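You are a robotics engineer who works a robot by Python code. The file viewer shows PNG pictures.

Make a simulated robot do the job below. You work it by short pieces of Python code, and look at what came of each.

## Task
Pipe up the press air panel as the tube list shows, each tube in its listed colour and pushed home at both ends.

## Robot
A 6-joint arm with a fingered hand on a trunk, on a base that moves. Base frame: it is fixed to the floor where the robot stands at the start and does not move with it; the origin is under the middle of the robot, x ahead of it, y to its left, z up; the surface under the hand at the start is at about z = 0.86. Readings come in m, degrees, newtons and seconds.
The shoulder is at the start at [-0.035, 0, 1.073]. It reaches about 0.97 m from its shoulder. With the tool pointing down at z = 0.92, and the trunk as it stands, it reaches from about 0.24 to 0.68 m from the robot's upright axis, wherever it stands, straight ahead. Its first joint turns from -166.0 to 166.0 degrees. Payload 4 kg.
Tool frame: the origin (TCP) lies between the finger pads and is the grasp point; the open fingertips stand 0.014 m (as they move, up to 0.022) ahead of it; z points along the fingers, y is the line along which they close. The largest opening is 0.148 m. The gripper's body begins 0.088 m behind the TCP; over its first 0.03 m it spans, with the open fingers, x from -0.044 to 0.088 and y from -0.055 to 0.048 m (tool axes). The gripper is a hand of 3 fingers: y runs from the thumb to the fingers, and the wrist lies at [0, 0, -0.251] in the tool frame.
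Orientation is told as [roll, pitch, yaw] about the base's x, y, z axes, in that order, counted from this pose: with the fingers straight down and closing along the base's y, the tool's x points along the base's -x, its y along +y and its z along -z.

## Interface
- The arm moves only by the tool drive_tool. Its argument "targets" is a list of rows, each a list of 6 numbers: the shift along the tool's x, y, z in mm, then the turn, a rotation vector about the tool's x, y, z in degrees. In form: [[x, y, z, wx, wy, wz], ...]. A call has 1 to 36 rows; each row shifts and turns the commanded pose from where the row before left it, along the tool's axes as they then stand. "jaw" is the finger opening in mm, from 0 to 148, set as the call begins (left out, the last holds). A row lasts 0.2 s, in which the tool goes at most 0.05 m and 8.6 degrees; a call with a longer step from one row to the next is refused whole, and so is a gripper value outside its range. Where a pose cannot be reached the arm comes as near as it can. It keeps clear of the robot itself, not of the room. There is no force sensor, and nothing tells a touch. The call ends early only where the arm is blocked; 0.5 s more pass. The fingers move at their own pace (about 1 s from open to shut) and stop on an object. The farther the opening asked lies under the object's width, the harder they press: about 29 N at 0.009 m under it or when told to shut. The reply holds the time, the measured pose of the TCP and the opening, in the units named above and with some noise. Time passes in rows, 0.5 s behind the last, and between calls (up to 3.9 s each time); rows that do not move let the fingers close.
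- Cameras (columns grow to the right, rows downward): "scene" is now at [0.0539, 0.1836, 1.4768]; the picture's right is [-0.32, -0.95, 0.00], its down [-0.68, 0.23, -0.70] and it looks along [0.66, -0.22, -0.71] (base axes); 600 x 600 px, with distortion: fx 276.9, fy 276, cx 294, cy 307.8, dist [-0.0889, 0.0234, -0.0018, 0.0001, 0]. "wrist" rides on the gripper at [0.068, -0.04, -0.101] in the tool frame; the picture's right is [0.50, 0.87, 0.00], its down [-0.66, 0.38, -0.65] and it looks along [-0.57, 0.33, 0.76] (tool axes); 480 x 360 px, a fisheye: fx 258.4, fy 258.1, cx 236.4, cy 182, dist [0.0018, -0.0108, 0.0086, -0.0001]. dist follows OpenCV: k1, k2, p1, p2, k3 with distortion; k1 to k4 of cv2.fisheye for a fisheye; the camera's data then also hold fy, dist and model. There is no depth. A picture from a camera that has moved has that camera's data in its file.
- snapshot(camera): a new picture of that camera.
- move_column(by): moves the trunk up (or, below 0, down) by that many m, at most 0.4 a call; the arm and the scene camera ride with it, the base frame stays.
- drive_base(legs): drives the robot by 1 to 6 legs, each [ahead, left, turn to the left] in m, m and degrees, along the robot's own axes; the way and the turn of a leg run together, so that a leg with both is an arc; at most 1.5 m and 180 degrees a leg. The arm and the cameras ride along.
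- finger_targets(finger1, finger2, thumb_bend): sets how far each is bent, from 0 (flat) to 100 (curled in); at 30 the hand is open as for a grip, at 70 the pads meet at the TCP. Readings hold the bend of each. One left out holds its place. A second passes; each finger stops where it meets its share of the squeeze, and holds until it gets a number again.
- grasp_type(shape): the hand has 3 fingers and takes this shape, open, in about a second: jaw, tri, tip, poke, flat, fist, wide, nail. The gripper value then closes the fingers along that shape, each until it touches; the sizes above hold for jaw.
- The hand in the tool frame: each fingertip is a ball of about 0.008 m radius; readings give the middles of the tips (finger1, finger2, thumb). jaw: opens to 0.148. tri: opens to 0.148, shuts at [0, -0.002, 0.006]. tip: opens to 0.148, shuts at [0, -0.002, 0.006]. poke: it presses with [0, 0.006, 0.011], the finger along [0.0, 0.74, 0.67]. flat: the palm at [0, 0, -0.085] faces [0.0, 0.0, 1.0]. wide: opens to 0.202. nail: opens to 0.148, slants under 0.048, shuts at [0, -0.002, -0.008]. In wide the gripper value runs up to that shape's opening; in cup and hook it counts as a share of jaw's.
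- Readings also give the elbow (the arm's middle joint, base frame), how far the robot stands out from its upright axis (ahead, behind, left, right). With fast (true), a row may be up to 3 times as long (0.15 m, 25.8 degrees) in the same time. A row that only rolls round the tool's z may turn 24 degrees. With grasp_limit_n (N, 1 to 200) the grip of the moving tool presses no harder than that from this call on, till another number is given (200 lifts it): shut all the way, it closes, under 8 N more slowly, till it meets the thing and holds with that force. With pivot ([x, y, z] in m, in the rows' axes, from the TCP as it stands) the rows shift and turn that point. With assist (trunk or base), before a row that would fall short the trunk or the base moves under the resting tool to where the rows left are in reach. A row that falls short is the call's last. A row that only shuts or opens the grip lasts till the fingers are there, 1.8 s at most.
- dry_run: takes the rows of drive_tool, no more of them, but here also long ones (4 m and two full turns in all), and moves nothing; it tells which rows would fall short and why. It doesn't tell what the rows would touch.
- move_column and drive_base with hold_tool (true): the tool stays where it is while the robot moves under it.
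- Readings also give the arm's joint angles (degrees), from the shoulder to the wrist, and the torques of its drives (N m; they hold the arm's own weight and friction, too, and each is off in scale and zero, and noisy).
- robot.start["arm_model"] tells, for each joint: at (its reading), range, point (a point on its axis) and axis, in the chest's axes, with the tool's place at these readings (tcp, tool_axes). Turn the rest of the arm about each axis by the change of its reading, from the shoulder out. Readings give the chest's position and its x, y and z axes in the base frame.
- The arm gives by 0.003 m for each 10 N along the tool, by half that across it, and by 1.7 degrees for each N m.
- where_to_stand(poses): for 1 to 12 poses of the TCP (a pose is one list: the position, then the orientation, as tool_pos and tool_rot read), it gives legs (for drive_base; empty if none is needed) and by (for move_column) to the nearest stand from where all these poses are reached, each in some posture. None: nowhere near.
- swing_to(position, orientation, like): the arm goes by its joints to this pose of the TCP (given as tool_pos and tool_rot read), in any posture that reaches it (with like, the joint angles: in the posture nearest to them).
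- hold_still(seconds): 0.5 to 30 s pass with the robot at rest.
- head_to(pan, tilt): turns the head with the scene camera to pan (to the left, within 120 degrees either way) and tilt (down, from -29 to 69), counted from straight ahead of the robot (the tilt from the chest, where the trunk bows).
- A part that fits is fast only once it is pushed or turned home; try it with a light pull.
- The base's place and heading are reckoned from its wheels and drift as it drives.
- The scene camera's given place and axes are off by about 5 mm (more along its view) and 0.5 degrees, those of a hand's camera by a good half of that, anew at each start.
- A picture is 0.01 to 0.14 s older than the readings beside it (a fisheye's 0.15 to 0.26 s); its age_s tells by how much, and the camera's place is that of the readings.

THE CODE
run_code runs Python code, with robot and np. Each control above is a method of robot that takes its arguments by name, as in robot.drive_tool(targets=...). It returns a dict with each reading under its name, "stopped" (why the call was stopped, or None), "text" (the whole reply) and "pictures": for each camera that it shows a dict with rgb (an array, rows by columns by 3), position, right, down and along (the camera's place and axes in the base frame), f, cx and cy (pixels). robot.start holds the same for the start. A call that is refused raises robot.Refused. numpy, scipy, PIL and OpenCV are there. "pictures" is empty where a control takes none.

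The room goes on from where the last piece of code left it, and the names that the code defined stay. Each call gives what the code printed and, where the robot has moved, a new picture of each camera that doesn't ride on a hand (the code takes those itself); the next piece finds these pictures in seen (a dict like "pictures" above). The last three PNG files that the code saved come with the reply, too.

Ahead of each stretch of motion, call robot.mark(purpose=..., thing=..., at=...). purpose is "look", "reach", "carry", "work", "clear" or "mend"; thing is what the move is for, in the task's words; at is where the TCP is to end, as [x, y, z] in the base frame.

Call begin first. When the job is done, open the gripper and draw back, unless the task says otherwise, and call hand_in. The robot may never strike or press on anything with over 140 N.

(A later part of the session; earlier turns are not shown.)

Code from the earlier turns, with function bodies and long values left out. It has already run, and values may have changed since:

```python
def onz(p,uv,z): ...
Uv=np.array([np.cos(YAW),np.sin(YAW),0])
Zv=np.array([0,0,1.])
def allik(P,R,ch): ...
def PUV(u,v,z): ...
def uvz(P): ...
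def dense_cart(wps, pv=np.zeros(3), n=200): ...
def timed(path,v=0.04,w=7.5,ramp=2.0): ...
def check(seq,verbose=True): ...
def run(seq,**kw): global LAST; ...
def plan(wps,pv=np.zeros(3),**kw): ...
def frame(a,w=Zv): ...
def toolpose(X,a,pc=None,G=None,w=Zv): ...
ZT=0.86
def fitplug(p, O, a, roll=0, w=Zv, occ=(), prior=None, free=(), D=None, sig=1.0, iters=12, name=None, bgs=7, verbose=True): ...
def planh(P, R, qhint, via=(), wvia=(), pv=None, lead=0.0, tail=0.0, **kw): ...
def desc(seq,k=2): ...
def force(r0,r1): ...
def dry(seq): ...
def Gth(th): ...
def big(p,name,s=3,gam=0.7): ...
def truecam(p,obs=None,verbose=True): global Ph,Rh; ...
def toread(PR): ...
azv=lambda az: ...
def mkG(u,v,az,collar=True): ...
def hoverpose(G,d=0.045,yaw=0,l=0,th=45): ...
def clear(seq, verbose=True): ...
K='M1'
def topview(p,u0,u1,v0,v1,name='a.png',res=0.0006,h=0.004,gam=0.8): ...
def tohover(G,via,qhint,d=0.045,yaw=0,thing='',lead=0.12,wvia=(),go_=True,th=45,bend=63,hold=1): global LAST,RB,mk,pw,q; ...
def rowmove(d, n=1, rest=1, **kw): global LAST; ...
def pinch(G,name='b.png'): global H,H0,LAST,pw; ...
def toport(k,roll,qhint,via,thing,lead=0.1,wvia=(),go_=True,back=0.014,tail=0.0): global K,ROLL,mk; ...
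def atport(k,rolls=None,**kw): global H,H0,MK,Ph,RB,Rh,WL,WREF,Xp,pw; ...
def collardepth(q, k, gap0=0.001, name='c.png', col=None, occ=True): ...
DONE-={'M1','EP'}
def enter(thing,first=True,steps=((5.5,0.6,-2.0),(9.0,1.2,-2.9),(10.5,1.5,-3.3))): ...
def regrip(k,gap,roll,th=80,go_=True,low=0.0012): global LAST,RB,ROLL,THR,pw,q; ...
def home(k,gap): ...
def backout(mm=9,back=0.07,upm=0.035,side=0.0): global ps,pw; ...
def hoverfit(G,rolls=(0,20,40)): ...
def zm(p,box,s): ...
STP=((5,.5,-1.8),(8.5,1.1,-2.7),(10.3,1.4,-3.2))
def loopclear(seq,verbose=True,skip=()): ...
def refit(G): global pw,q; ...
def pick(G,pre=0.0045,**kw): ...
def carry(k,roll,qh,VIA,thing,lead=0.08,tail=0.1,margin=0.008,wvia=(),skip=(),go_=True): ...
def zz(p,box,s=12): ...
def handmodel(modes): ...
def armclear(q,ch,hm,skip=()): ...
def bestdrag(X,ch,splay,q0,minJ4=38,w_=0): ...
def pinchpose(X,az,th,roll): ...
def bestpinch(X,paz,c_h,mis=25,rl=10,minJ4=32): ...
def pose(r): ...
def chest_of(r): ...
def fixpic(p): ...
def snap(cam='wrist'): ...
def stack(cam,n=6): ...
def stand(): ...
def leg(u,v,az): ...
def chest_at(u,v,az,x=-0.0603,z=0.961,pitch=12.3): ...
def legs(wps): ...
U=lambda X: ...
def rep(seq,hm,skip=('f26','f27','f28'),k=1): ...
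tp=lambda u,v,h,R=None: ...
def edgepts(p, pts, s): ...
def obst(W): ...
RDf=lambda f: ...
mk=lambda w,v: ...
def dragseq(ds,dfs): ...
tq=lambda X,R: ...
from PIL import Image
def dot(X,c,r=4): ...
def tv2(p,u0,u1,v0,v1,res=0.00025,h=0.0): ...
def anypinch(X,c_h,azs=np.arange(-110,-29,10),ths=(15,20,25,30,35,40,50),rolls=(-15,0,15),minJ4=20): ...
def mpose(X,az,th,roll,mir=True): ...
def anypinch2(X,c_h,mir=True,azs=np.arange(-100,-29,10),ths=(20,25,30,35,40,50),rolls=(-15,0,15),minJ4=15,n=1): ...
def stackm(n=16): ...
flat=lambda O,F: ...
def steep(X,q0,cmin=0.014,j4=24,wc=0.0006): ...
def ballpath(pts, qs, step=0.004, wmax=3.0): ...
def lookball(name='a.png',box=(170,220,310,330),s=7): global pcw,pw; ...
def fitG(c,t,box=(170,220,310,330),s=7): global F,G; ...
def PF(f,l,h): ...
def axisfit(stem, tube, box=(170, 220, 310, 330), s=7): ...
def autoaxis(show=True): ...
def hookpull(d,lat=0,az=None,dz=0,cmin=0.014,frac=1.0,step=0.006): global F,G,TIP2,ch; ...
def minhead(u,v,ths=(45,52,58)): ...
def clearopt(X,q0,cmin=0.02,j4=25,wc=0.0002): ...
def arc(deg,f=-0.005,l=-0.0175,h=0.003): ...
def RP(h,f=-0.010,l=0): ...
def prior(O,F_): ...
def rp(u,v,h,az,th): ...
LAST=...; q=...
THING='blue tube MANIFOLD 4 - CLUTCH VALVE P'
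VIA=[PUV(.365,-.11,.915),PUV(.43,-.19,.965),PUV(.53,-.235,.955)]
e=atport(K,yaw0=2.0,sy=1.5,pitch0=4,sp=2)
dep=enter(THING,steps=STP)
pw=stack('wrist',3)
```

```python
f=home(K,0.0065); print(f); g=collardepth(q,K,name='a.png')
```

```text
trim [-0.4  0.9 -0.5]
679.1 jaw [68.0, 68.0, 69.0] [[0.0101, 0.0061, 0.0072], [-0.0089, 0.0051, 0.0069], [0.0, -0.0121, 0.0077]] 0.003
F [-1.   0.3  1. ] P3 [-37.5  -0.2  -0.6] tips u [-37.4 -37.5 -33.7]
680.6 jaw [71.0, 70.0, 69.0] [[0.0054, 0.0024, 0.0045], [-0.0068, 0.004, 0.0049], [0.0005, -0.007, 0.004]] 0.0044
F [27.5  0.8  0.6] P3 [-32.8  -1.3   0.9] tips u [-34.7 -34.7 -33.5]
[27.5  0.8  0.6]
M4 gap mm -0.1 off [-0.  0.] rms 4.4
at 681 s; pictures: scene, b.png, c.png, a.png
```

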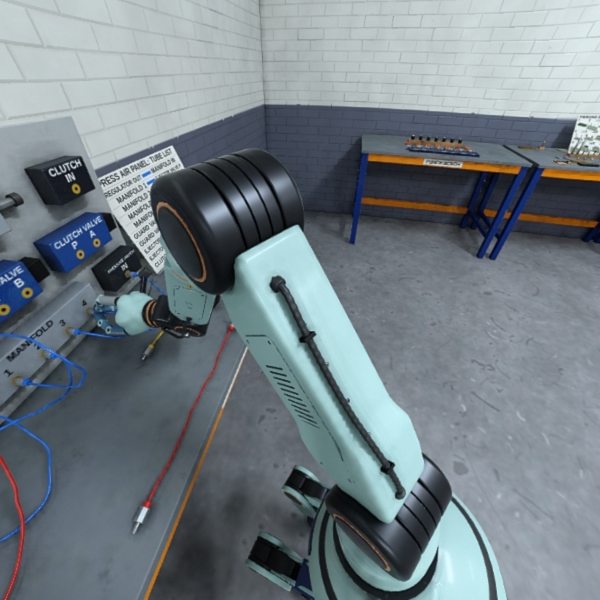

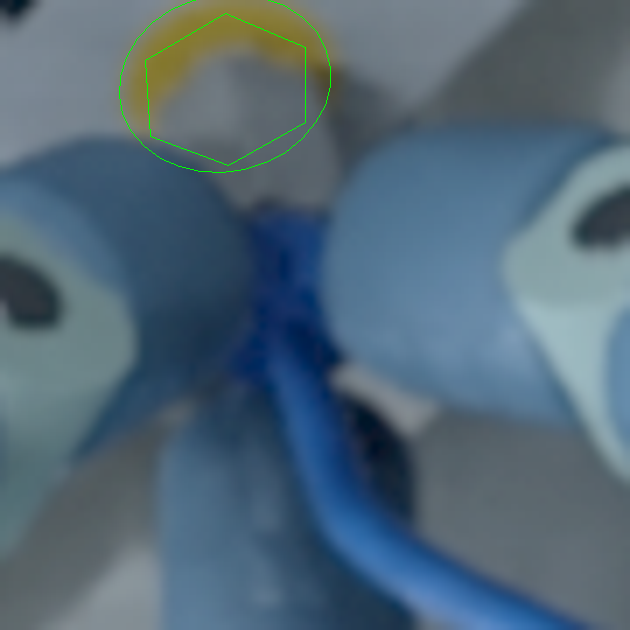

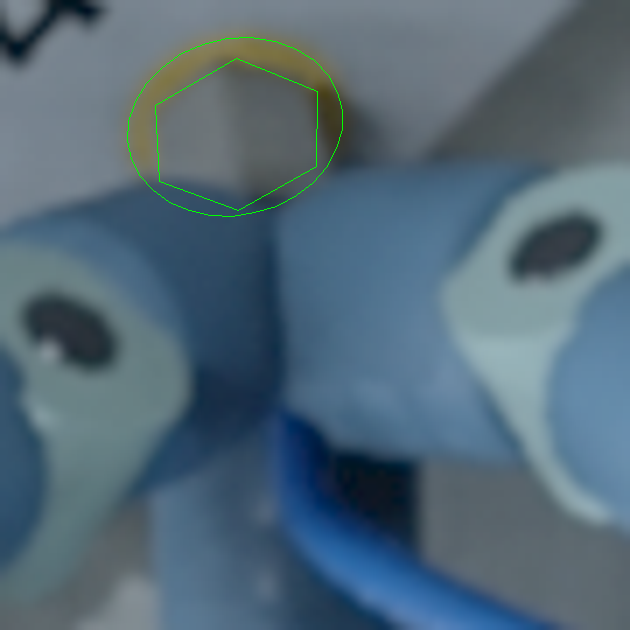

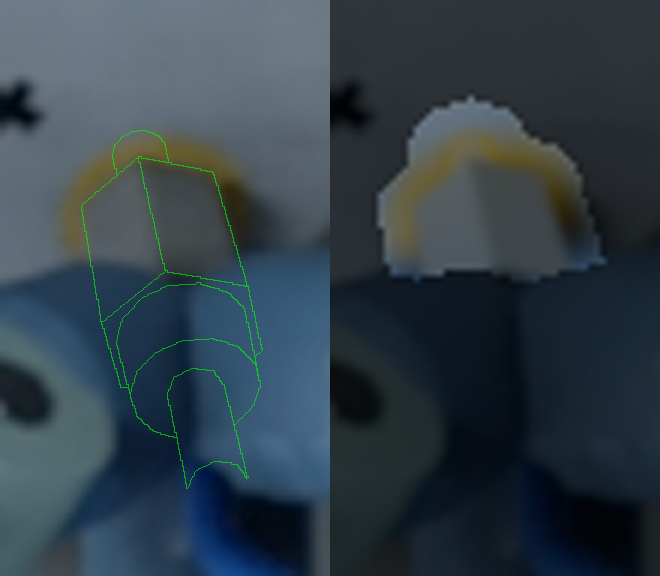

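```python
DONE.add('M4')
robot.mark(purpose='clear',thing=THING,at=(pose(LAST)[0]-Uv*0.085+Zv*0.05).round(3).tolist())
backout(10,back=.075,upm=.05)
ps=stack('scene',8); topview(ps,.24,.64,-.8,-.05,res=0.0007); Image.fromarray(zm(ps,(130,230,280,370),7)).save('b.png')
```

```text
unloaded F [ 5.4  4.1 -0.6]
t 683.7 err mm [ 0.1 -1.1  0.7] deg 0.44 q [22.9, 7.3, 0.0, 127.8, 133.0, 57.7, 17.9]
at 684 s; pictures: scene, w.png, a.png, b.png
```

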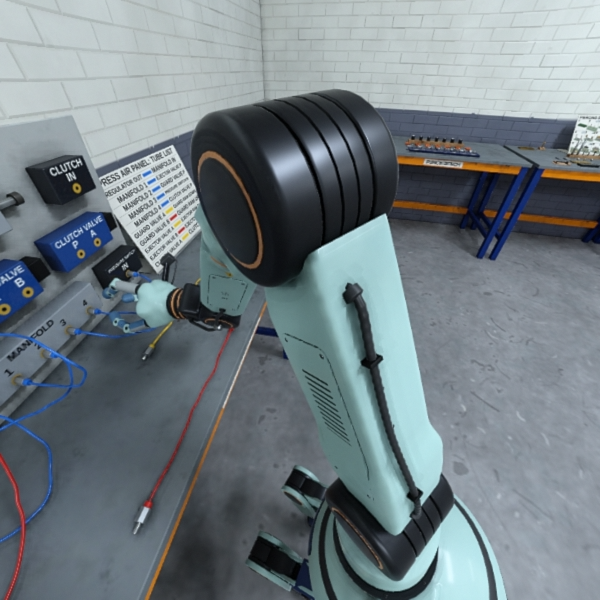

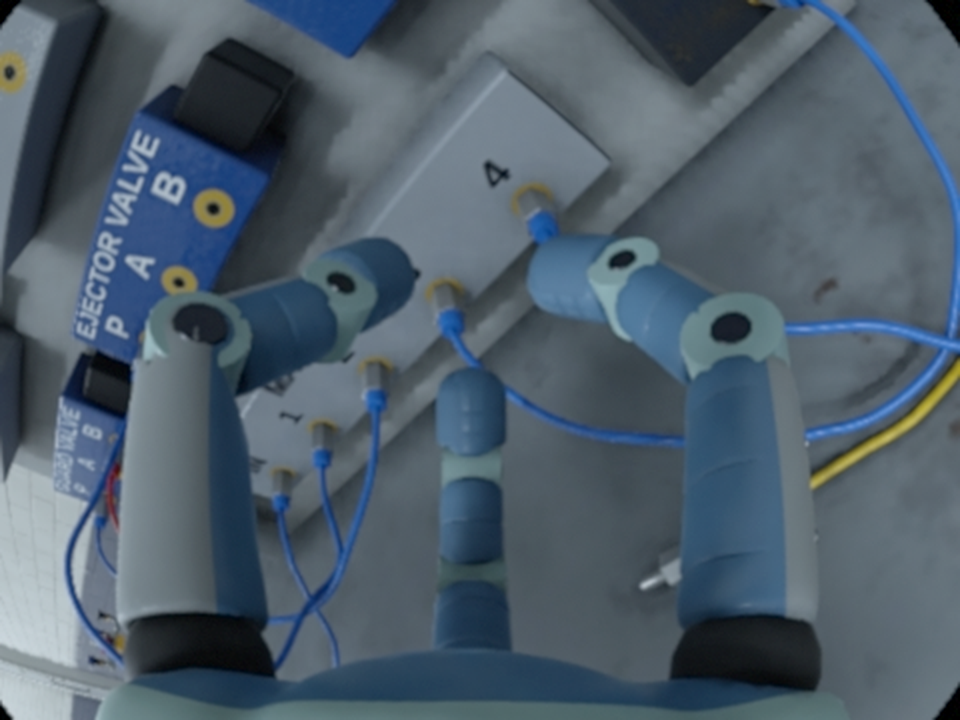

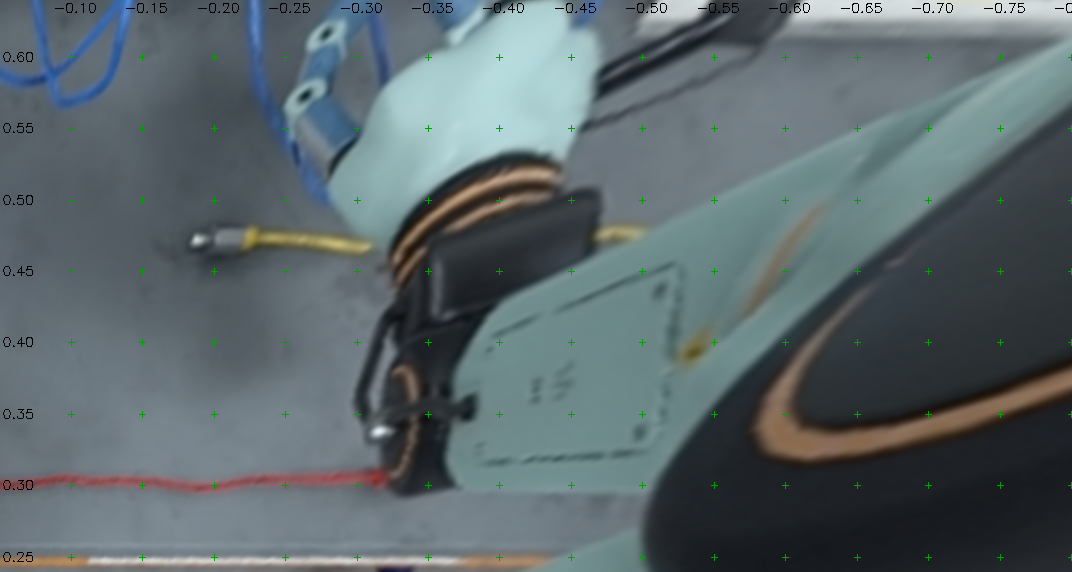

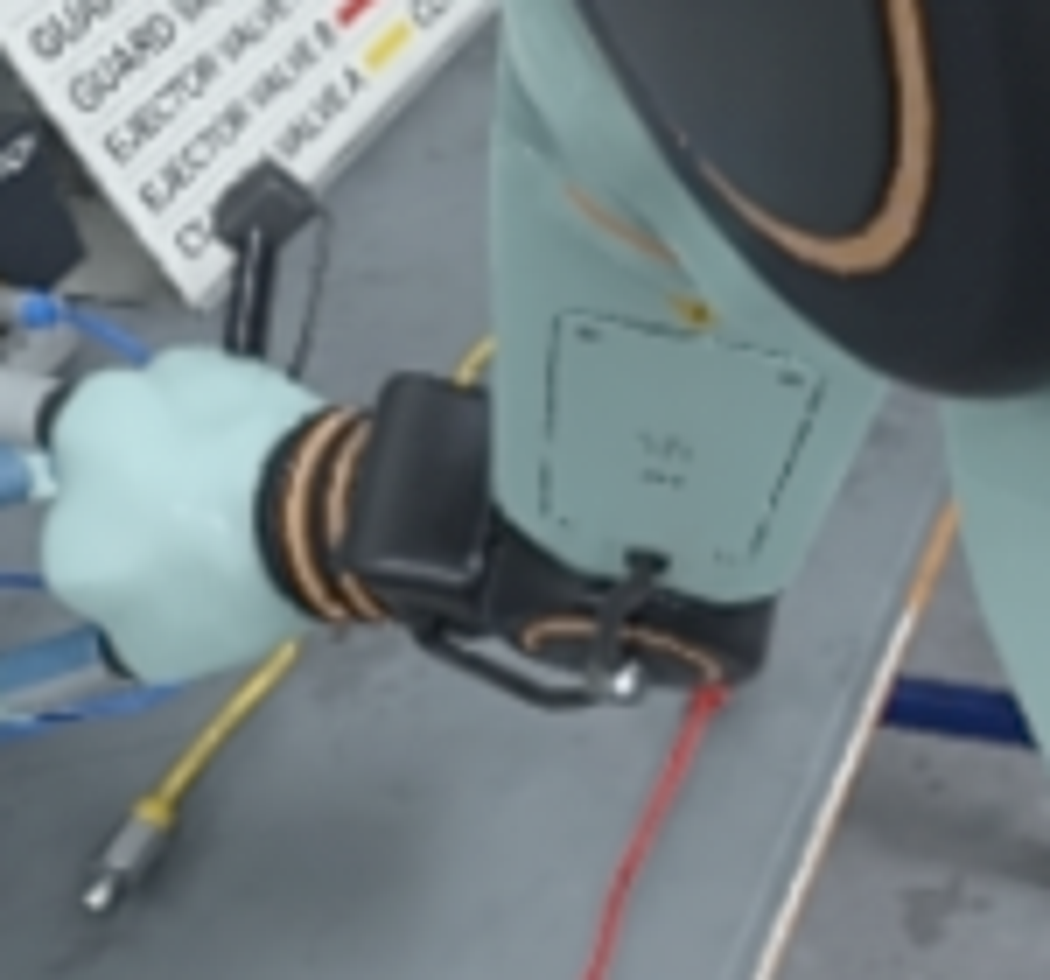

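```python
G=mkG(.385,-.46,-105); ch=chest_of(LAST); P,R=hoverpose(G,0.11); print(allik(P,R,ch))
qh=[25,15,95,130,-40,100]; VIA=[PUV(.47,-.30,1.03)]
sq=planh(P,R,np.array(qh,float),via=VIA,lead=0.05); desc(sq); check(sq); clear(sq); print(loopclear(sq))
```

```text
[array([ 11.,  18.,  89., -49.,  61., -78.]), array([ 11.,  18.,  89., 131., -61., 102.])]
[ 0.508 -0.236  0.992] az 7 el 34 roll -10
[ 0.495 -0.26   1.015] az -6 el 28 roll -6
[ 0.48  -0.284  1.027] az -20 el 22 roll 0
[ 0.466 -0.306  1.03 ] az -34 el 15 roll 4
[ 0.453 -0.327  1.025] az -48 el 9 roll 6
[ 0.44  -0.346  1.013] az -62 el 4 roll 7
[ 0.426 -0.365  0.997] az -76 el 0 roll 6
[ 0.414 -0.383  0.976] az -91 el -1 roll 3
[ 0.403 -0.398  0.954] az -103 el 0 roll 0
[ 0.401 -0.4    0.95 ] az -105 el 0 roll 0
rows 18 ok True ikerr 0.0 qend [ 11.  18.  89. 131. -61. 102.] min [ 11.  -6.  89. 129. -61.  18.] max [ 24.  18. 128. 133.  58. 102.] step [1. 4. 4. 3. 9. 8.] zmin 0.9411 umax 0.516
panel clearance mm 121.0 (0, 't2')
0.06542656950989818
at 684 s; pictures: none, as the robot has not moved
```

```python
tohover(G,VIA,[11,18,89,131,-61,102],d=0.11,thing=THING,lead=0.05,hold=0)
Image.fromarray(tv2(q,.28,.52,-.62,-.30,res=0.00035,h=0.006)).save('a.png')
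```

```text
t 687.7 err mm [-1.   2.6 -1. ] deg 0.53 q [10.7, 17.5, 0.0, 89.1, 130.8, -60.9, 103.0]
rings [] true-read uvz mm [-1.4 -0.   0.5] deg 0.12
at 689 s; pictures: scene, w.png, a.png
```

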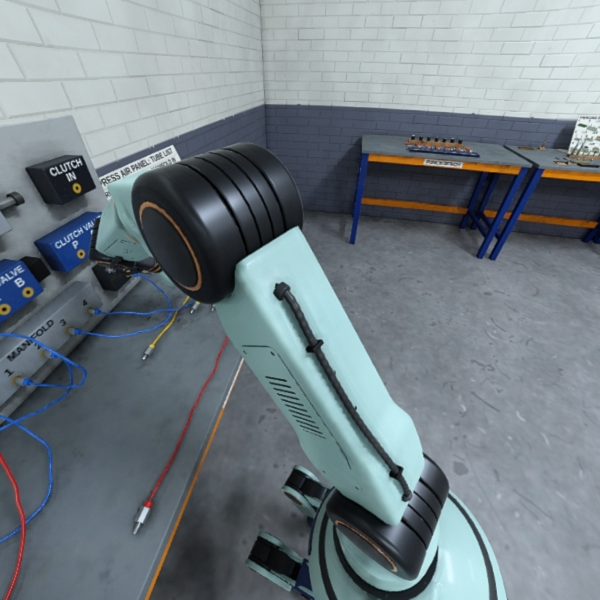

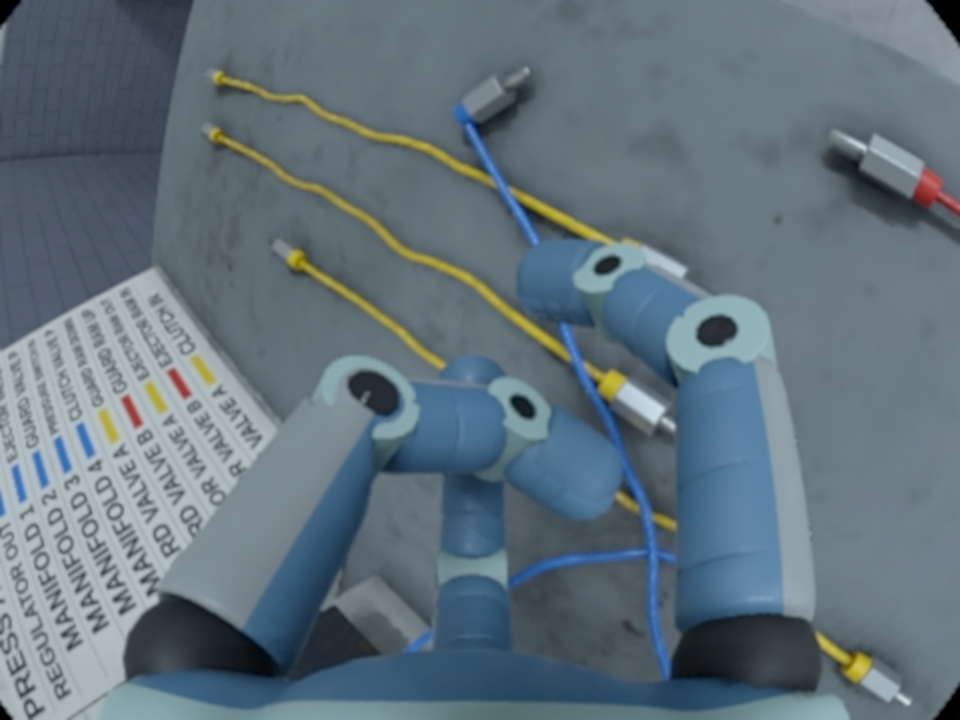

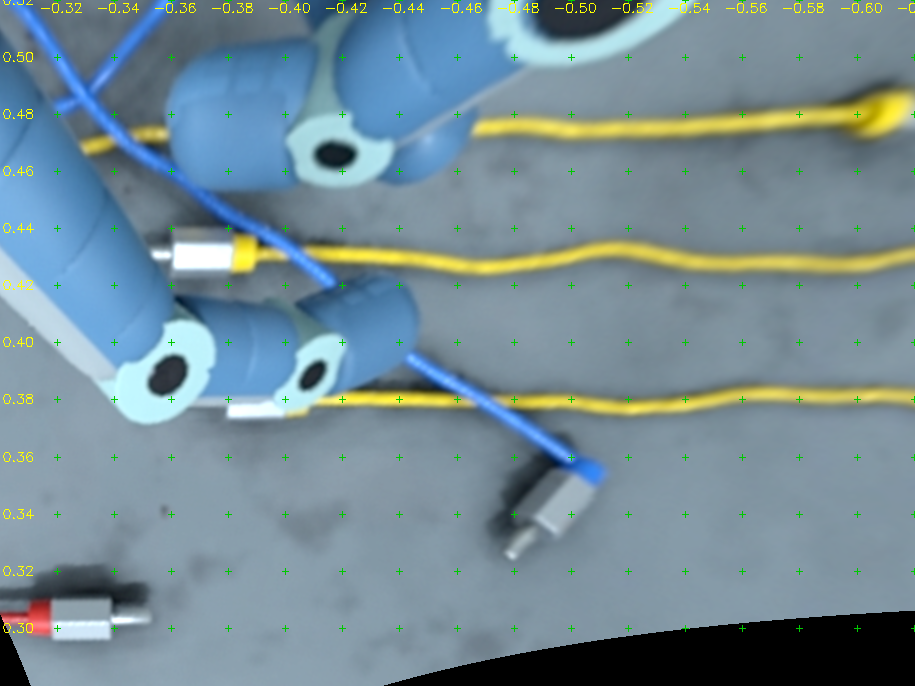

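```python
Image.fromarray(zz(pw,(210,15,290,95),11)).save('b.png')
A=onz(q,[(231,56.5),(264,36)],ZT+0.007); a=A[1]-A[0]; print(U(A),np.linalg.norm(a)); a/=np.linalg.norm(a)
fs=[]
for pit in (0,15,30,45):
    a2=a*np.cos(np.radians(pit))-Zv*np.sin(np.radians(pit)); tip=onz(q,[(264,36)],ZT+(0.007 if pit==0 else 0.003))[0]
    Bq=q['position']+(A[0]-q['position'])*(1-(0.038*np.sin(np.radians(pit))-(0.004 if pit else 0))/(q['position'][2]-ZT-0.007)); a2=tip-Bq; L=np.linalg.norm(a2); a2/=L
    def prior(O,F_): 
        low=min((O+F_[:,0]*0.0141)[2]-0.0029*F_[2,2],O[2]-0.0072*F_[2,2],(O-F_[:,0]*0.0196)[2]-0.0072*F_[2,2]); return np.array([(low-ZT)/0.0005])
    for ro in (0,30):
        f=fitplug(q,tip-a2*0.0141,a2,ro,prior=prior,verbose=False,bgs=10,iters=10); fs.append(f); print(pit,round(L,4),ro,uvz(f['O']).round(4),uvz(f['a']).round(2),round(f['rms'],2))
f=min(fs,key=lambda f:f['rms']); f=fitplug(q,f['O'],f['a'],f['roll'],prior=prior,bgs=10,name='a.png'); GT_=f
```

```text
[[0.3548, -0.5042], [0.3268, -0.4765]] 0.03941240114149082
0 0.0394 0 [ 0.336  -0.4855  0.8678] [-0.76  0.64 -0.11] 7.32
0 0.0394 30 [ 0.3361 -0.4851  0.8681] [-0.75  0.65 -0.1 ] 7.21
15 0.0357 0 [ 0.3359 -0.4853  0.8682] [-0.77  0.63 -0.12] 7.2
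15 0.0357 30 [ 0.336  -0.485   0.8684] [-0.77  0.63 -0.13] 7.23
30 0.0355 0 [ 0.3368 -0.4863  0.8691] [-0.82  0.39 -0.42] 8.29
30 0.0355 30 [ 0.337  -0.4852  0.8705] [-0.81  0.36 -0.47] 8.42
45 0.0384 0 [ 0.3362 -0.4839  0.8712] [-0.72  0.02 -0.69] 8.98
45 0.0384 30 [ 0.3361 -0.4837  0.8716] [-0.7   0.02 -0.71] 8.88
fit it 2 x [ 0.13 -0.23  0.34 -0.91  0.5  -0.35] sd [0.18 0.24 0.37 0.59 0.64 0.73] rms 7.19
at 689 s; pictures: b.png, a.png
```

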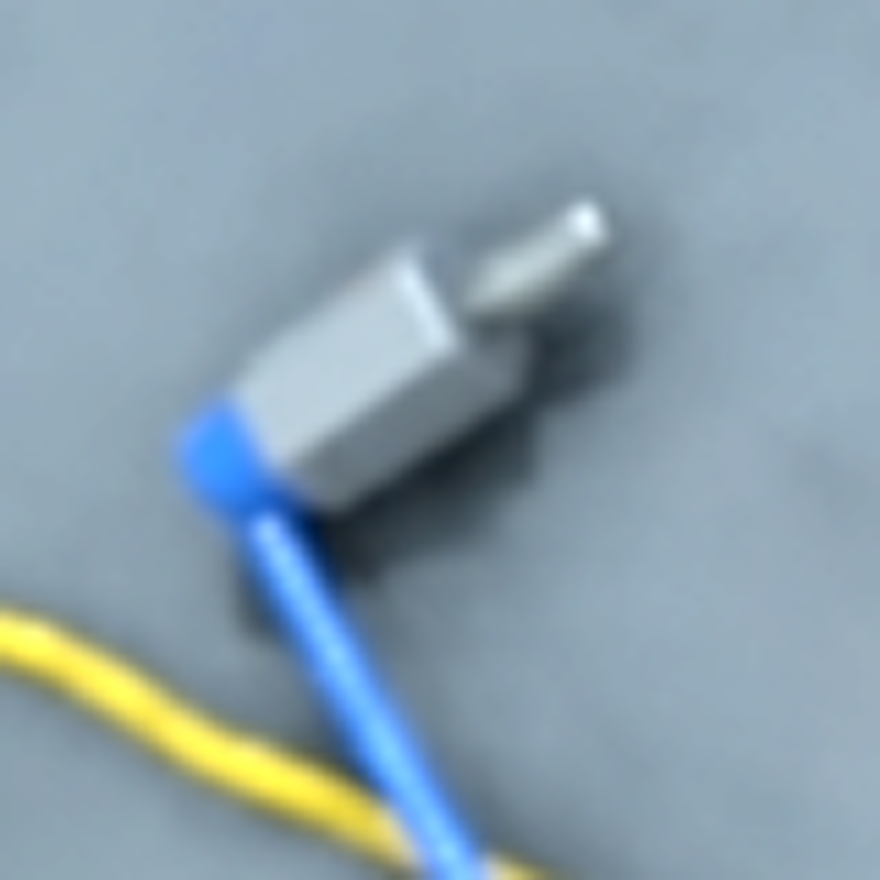

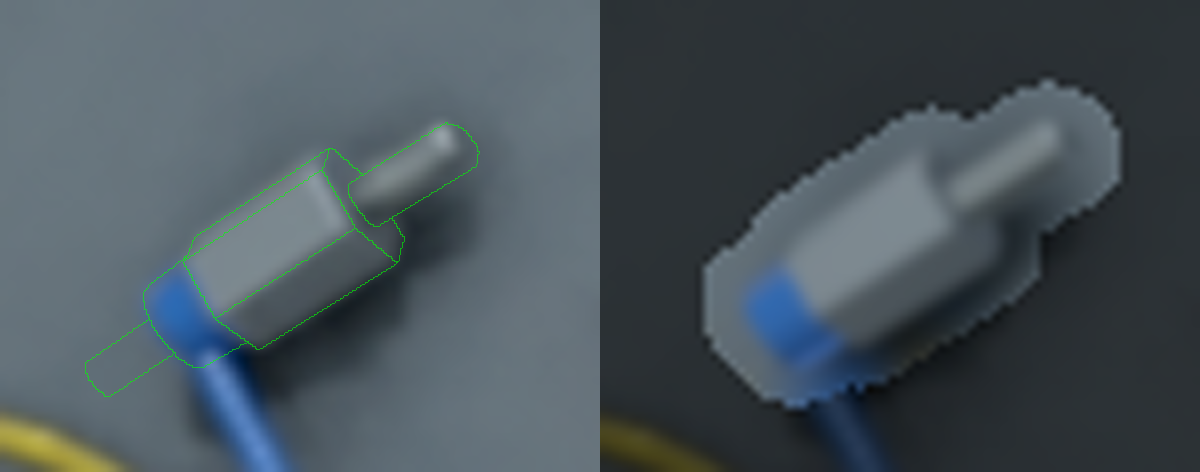

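```python
ft=np.array(LAST['fingertips']); print(ft); F2=ft[1]; Hc=PUV(.3555,-.5035,ZT)
def SW(ang_,h=0.0098,r=0.030,az=-100,th=30): return toread(toolpose(Hc+azv(ang_)*r+Zv*h,azv(az),pc=F2,G=Gth(th)))
Gs=mkG(.354,-.506,-138); Pe,Re=hoverpose(Gs,0.05)
s1=plan([SW(92,0.035,0.034),SW(95,0.0105)],F2,w=7,v=0.03)
s2=[SW(a) for a in (110,128,146,163,179,192)]
s3=timed(dense_cart([s2[-1],SW(186,0.032,0.033,az=-106,th=33),(Pe,Re)],F2),w=7,v=0.03)
sq=s1+s2+s3; desc(sq); ok=check(sq); print(loopclear(sq))
```

```text
[[ 0.0192  0.0096  0.0061]
 [-0.0176  0.0096  0.0067]
 [-0.0001  0.0278 -0.0362]]
[ 0.396 -0.402  0.949] az -105 el -1 roll 0
[ 0.364 -0.436  0.937] az -103 el -6 roll 0
[ 0.339 -0.466  0.9  ] az -100 el -14 roll 0
[ 0.337 -0.472  0.872] az -100 el -15 roll 0
[ 0.321 -0.478  0.872] az -100 el -15 roll 0
[ 0.311 -0.493  0.872] az -100 el -15 roll 0
[ 0.31  -0.508  0.872] az -100 el -15 roll 0
[ 0.307 -0.503  0.894] az -106 el -12 roll 0
[ 0.318 -0.496  0.904] az -119 el -7 roll -1
[ 0.346 -0.493  0.908] az -132 el -2 roll -1
[ 0.369 -0.493  0.908] az -138 el 0 roll 0
[ 0.369 -0.493  0.908] az -138 el 0 roll 0
rows 21 ok True ikerr 0.0 qend [ 20.  41.  54. 140. -85. 109.] min [ 11.  16.  54. 131. -85.  69.] max [ 33.  41.  94. 154. -40. 109.] step [4. 5. 9. 7. 9. 9.] zmin 0.8627 umax 0.5462
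0.08083706762392706
at 689 s; pictures: none, as the robot has not moved
```

```python
robot.mark(purpose='reach',thing=THING,at=hoverpose(Gs,0)[0].round(3).tolist())
if dry(sq):
    run(sq+[sq[-1]]); RB=LAST; pw=stack('wrist',8); big(pw,'w.png',2); q=truecam(pw)
    Image.fromarray(tv2(q,.28,.44,-.60,-.42,res=0.00025,h=0.007)).save('a.png')
```

```text
t 693.6 err mm [-0.3 -0.6  2.7] deg 0.25 q [20.5, 41.1, 0.0, 54.2, 140.0, -85.1, 108.7]
rings [] true-read uvz mm [-1.8 -0.1 -1.7] deg 0.23
at 694 s; pictures: scene, w.png, a.png
```

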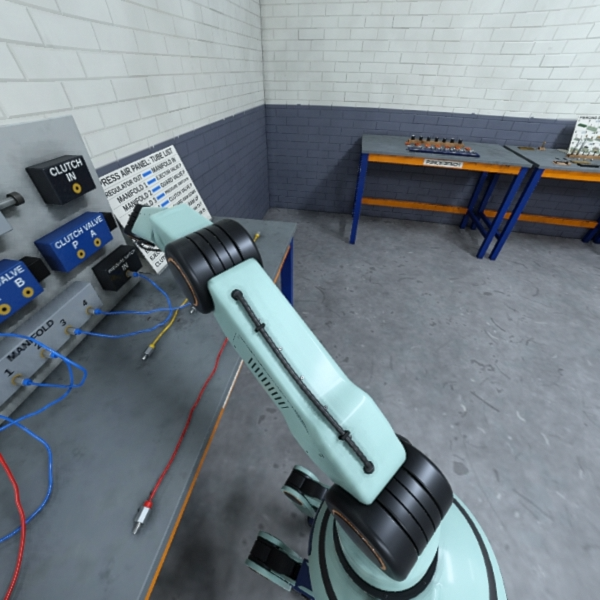

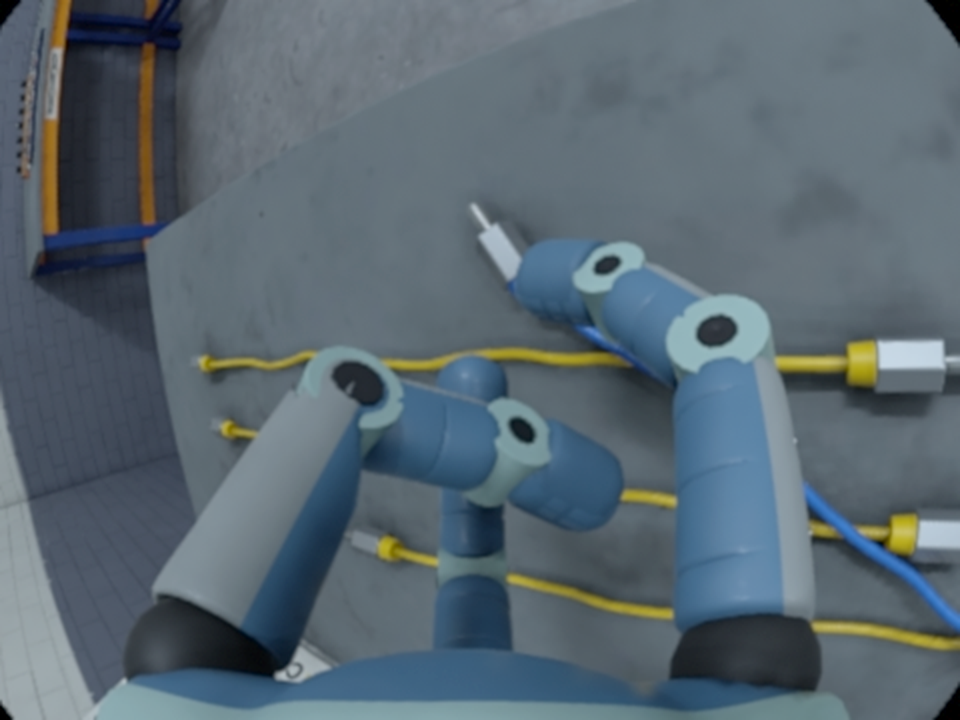

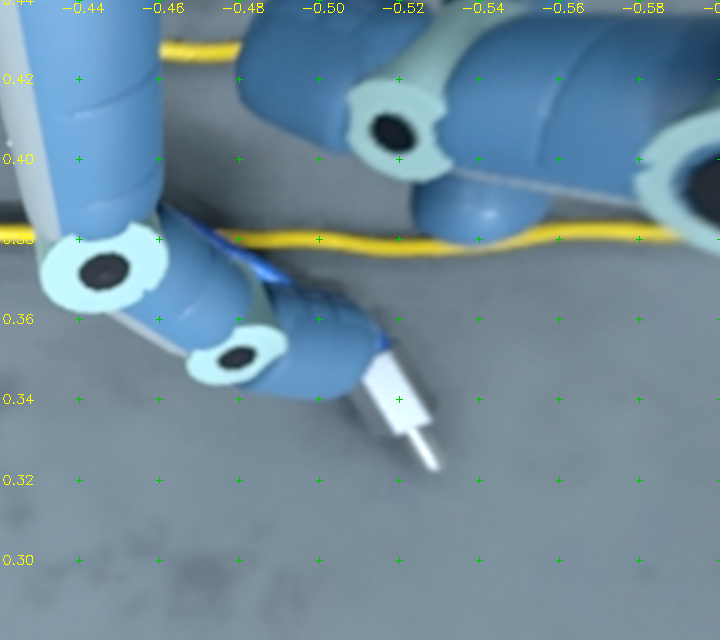

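```python
G=hoverfit(mkG(.358,-.509,-149)); print(allik(*hoverpose(G,0),chest_of(LAST)))
F=frame(G['a'])
for nm,(f_,l_) in dict(f1=(-.015,-.0185),f2=(-.015,.0185),k1=(-.03,-.029),k2=(-.03,.029)).items(): print(nm,uvz(G['O']+F[:,0]*f_+F[:,1]*l_).round(3))
```

```text
O uvz [ 0.3354 -0.5208  0.8685] az -148.1 init az -149.0 roll 24 rms 2.2
tips in plug frame (fwd,left,up) [[-38.7, -26.0, 39.4], [-44.6, 10.3, 38.9]] hand yaw vs plug 9.9
[array([ 24.,  49.,  45., -38.,  91., -68.]), array([ 24.,  49.,  45., 142., -91., 112.])]
f1 [ 0.338 -0.497  0.868]
f2 [ 0.358 -0.529  0.868]
k1 [ 0.345 -0.48   0.868]
k2 [ 0.376 -0.53   0.868]
at 694 s; pictures: a.png
```

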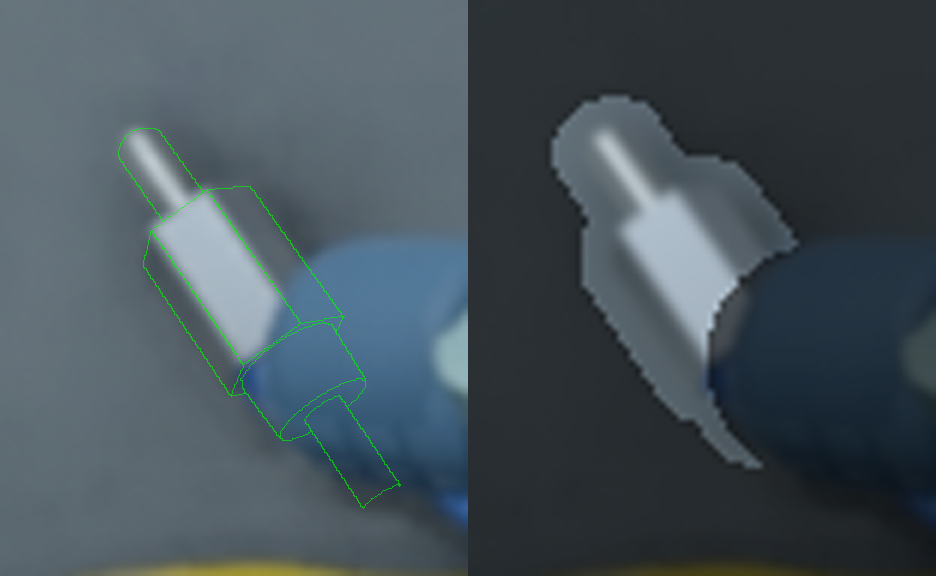

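```python
G=pick(G)
```

```text
t 695.6 err mm [-0.3 -0.4  2.8] deg 0.45 q [23.4, 49.4, 0.0, 45.0, 142.2, -90.4, 112.7]
bench force [ 0.8  2.4 -7.9]
rings [] true-read uvz mm [-0.1 -0.1  0.6] deg 0.06
O uvz [ 0.3351 -0.5209  0.8687] az -148.7 init az -148.1 roll 21 rms 4.1
tips in plug frame (fwd,left,up) [[-18.1, -16.3, 0.4], [-17.9, 18.7, 0.8]] hand yaw vs plug 0.9
NOT CLOSED
at 696 s; pictures: scene, a.png
```

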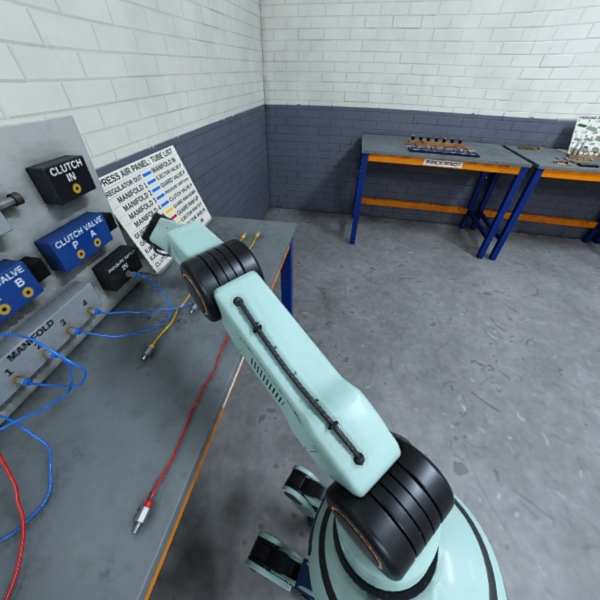

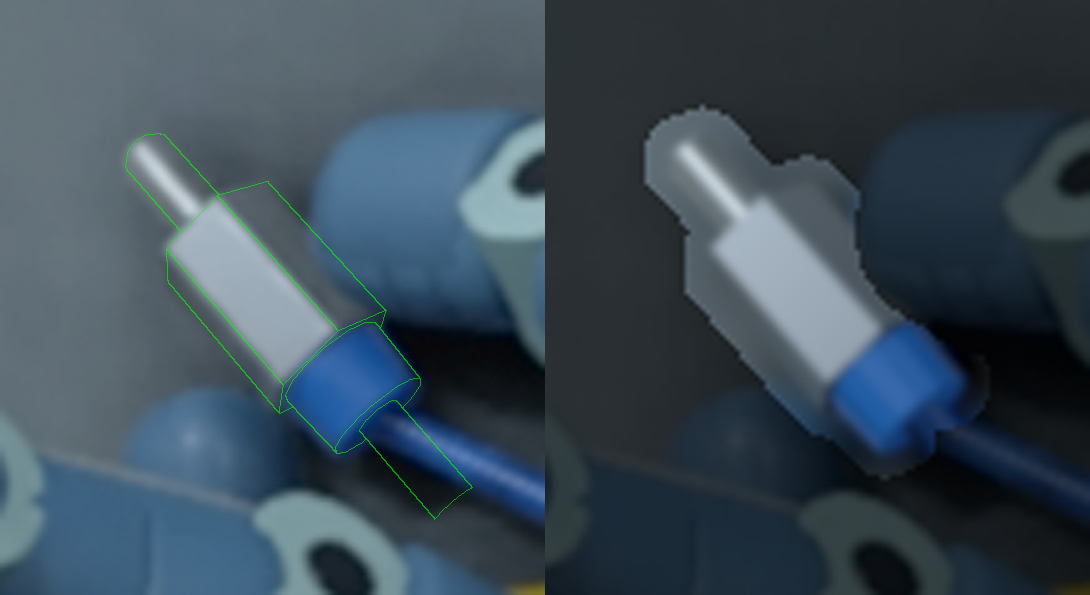

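```python
F=frame(G['a']); rowmove((F[:,0]*3.5-F[:,1]*1.0-Zv*0.4)*1e-3,rest=1); f=force(RB,LAST); print(f); G,t=refit(G); c=t[:2].mean(0)
if abs(c[1])<2 and -17.2<c[0]<-13 and f[2]<-6: pinch(G)
```

```text
[-0.7  1.1 -9.4]
rings [] true-read uvz mm [-0.6 -0.6  0.6] deg 0.11
O uvz [ 0.3342 -0.5216  0.8689] az -147.9 init az -148.2 roll 21 rms 5.4
tips in plug frame (fwd,left,up) [[-13.3, -17.8, -0.6], [-14.5, 18.3, -1.1]] hand yaw vs plug 0.1
697.6 fingers [67.0, 66.0, 100.0] [[0.0127, 0.0051, 0.0065], [-0.0141, 0.0048, 0.0055], [0.0004, 0.0285, -0.0382]] 0.0363
698.4 fingers [68.0, 68.0, 100.0] [[0.0131, 0.002, 0.0048], [-0.0125, 0.0011, 0.0064], [0.0004, 0.0285, -0.0382]] 0.0373
pinch in plug frame mm [-11.8   0.2   2.2] yaw,pitch [-2.8  3.7] roll 13 tip(G) [30.2 -1.8  4.3] rms 5.63
at 698 s; pictures: scene, a.png, b.png
```

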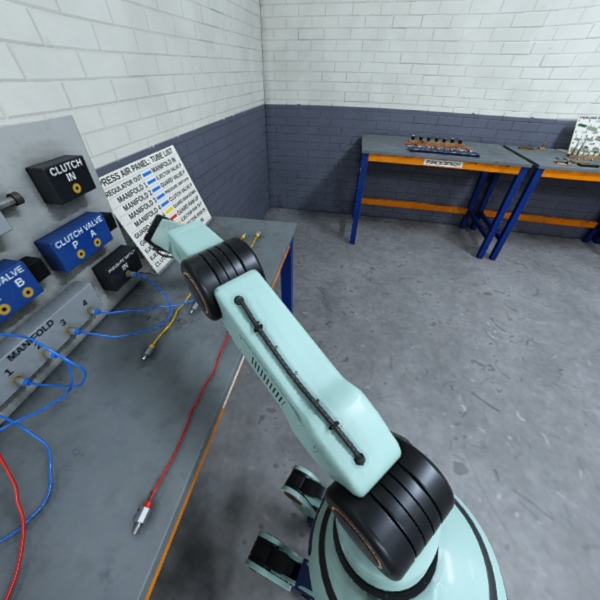

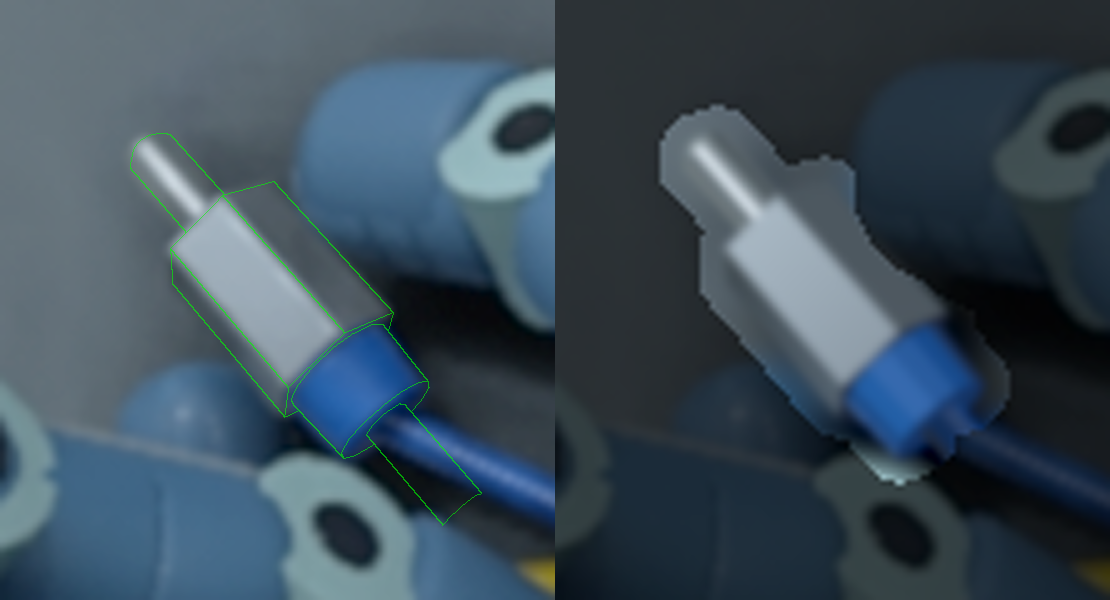

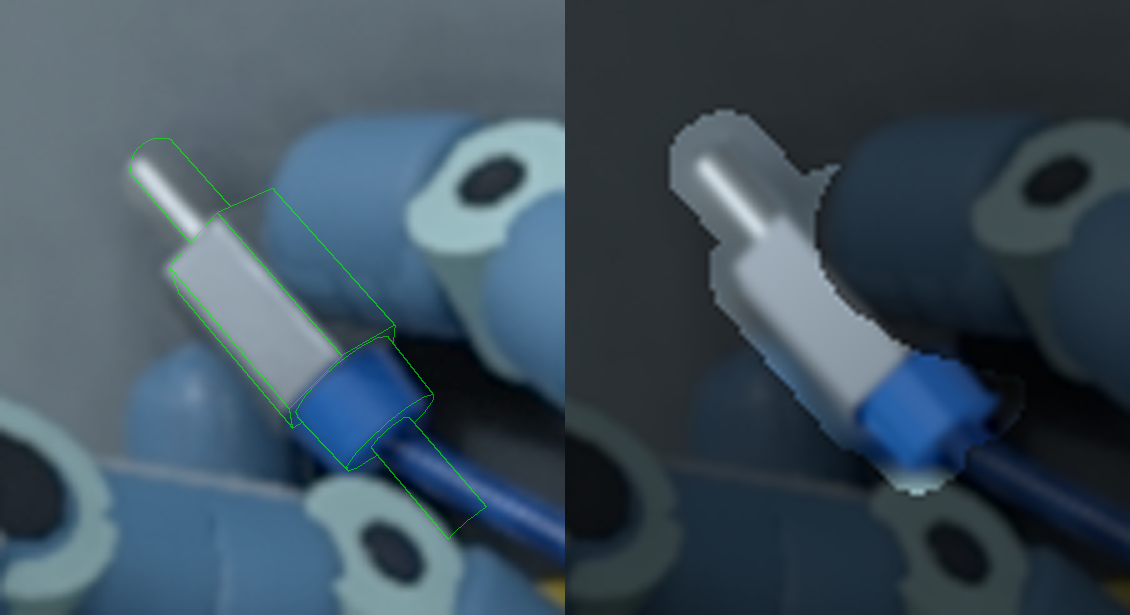

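```python
VIA=[PUV(.365,-.495,.915),PUV(.43,-.41,1.02),PUV(.52,-.315,1.07)]
carry('CP',0,[20,10,80,40,46,126],VIA,THING,go_=False,wvia=[(110,-20,110)])
```

```text
[array([ 21.,  15.,  73.,  38.,  52., 125.]), array([  21.,   15.,   73., -142.,  -52.,  -55.])]
[ 0.348 -0.512  0.873] az -147 el 0 roll 1
[ 0.361 -0.499  0.907] az -138 el -1 roll 4
[ 0.374 -0.484  0.935] az -124 el -1 roll 8
[ 0.388 -0.465  0.962] az -110 el 1 roll 12
[ 0.404 -0.444  0.988] az -96 el 4 roll 15
[ 0.421 -0.421  1.011] az -82 el 7 roll 18
[ 0.44  -0.397  1.029] az -68 el 10 roll 18
[ 0.462 -0.372  1.046] az -53 el 12 roll 17
[ 0.484 -0.347  1.06 ] az -38 el 12 roll 14
[ 0.505 -0.327  1.068] az -24 el 10 roll 10
[ 0.524 -0.312  1.07 ] az -10 el 4 roll 5
[ 0.546 -0.301  1.068] az 0 el -4 roll 0
[ 0.577 -0.291  1.06 ] az 3 el -4 roll 0
[ 0.577 -0.291  1.06 ] az 3 el -4 roll 0
rows 25 ok True ikerr 0.0 qend [ 21.  15.  73.  38.  52. 125.] min [ 18.  -2.  47.  38. -89. 110.] max [ 27.  49. 112. 142.  52. 125.] step [ 2.  6. 10.  7.  8.  2.] zmin 0.8631 umax 0.5839
panel clearance mm 38.0 (24, 'f21')
loops 0.097
at 698 s; pictures: none, as the robot has not moved
```

```python
e=toport('CP',0,[21,15,73,38,52,125],VIA,THING,lead=0.08,tail=0.1,wvia=[(110,-20,110)]); print(e)
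```

```text
t 704.0 err mm [2.8 0.6 0.2] deg 0.22 q [20.6, 15.3, 0.0, 72.9, 37.4, 51.9, 125.4]
704.0 fingers [72.0, 72.0, 100.0] [[0.005, 0.0007, 0.0021], [-0.0059, 0.0016, 0.0027], [0.0002, 0.0285, -0.0399]] 0.0348
pinch in plug frame mm [-14.5   0.5   4.3] yaw,pitch [0.4 2.4] roll 6 tip(G) [31.1  0.2  4.3] rms 4.8
  CP [ 1.1 -1.2] q 0.038 r 9.83 True
rings ['CP', 'CA', 'EI'] cam shift uvz mm [ 1.1  0.1 -0.3] res px [-0.01  0.08  0.01 -0.04  0.01 -0.07]
tip-port uvz mm [-11.1  -0.1  -0.8] yaw,pitch [ 3.  -1.4]
patches ['CP', 'CA', 'EO', 'EI', 'CPl', 'CAl', 't2', 't3', 't4', 't5', 't6']
[-11.1125  -0.0976  -0.834 ]
at 704 s; pictures: scene, b.png, w.png
```

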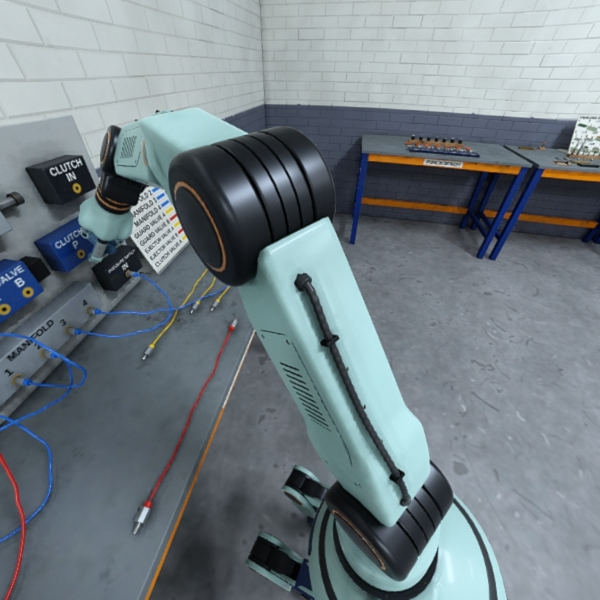

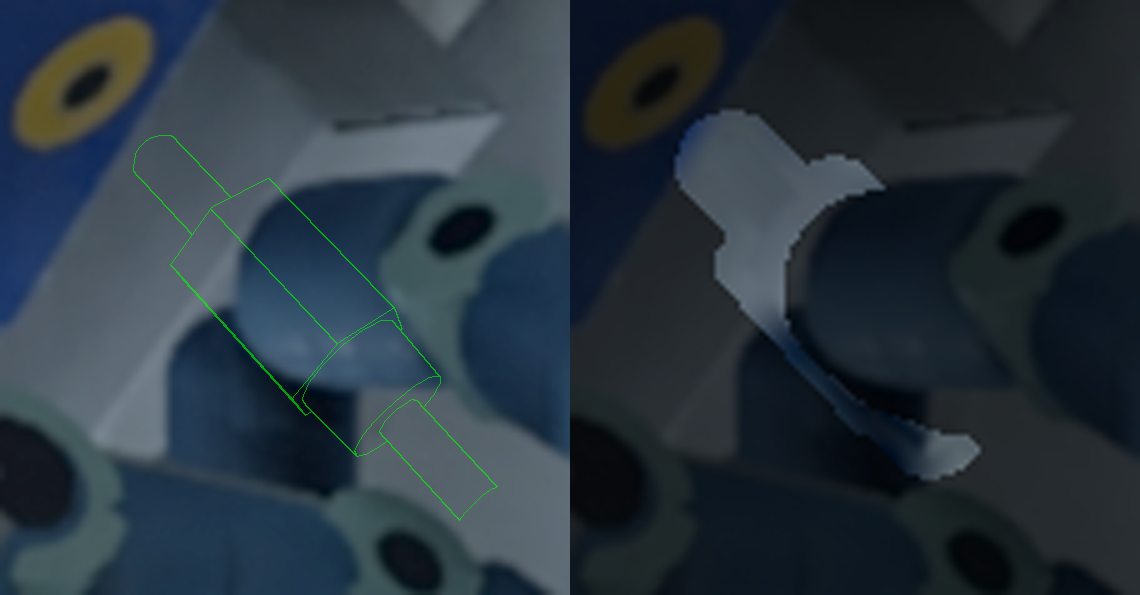

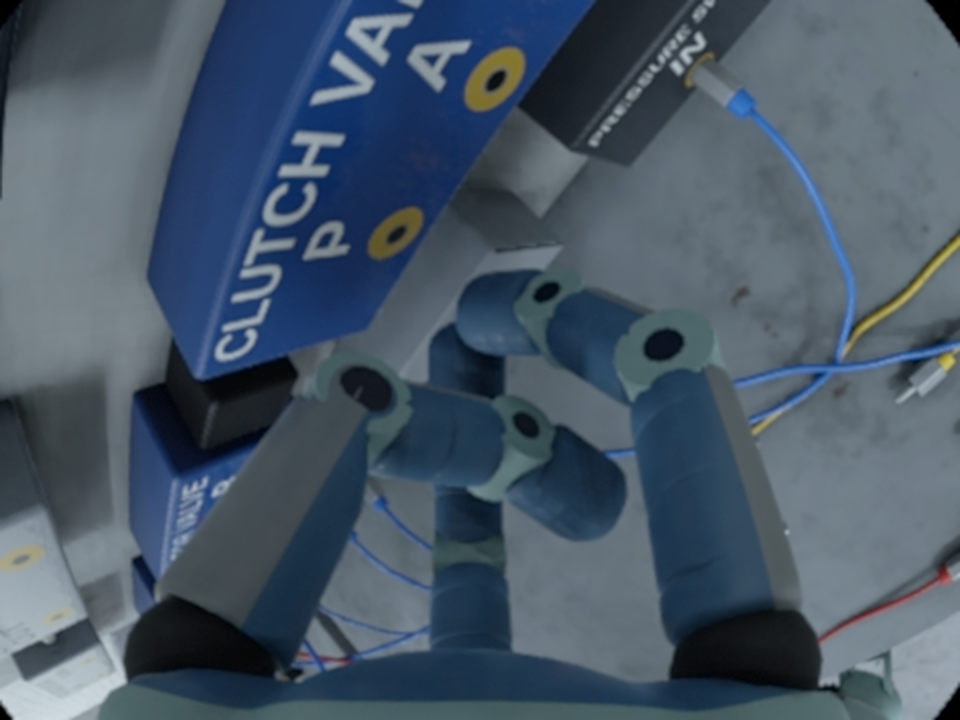

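```python
ps=stack('scene',8); topview(ps,.24,.64,-.8,-.15,res=0.0006); Image.fromarray(zm(ps,(150,240,270,340),9)).save('b.png')
```

```text
at 704 s; pictures: a.png, b.png
```

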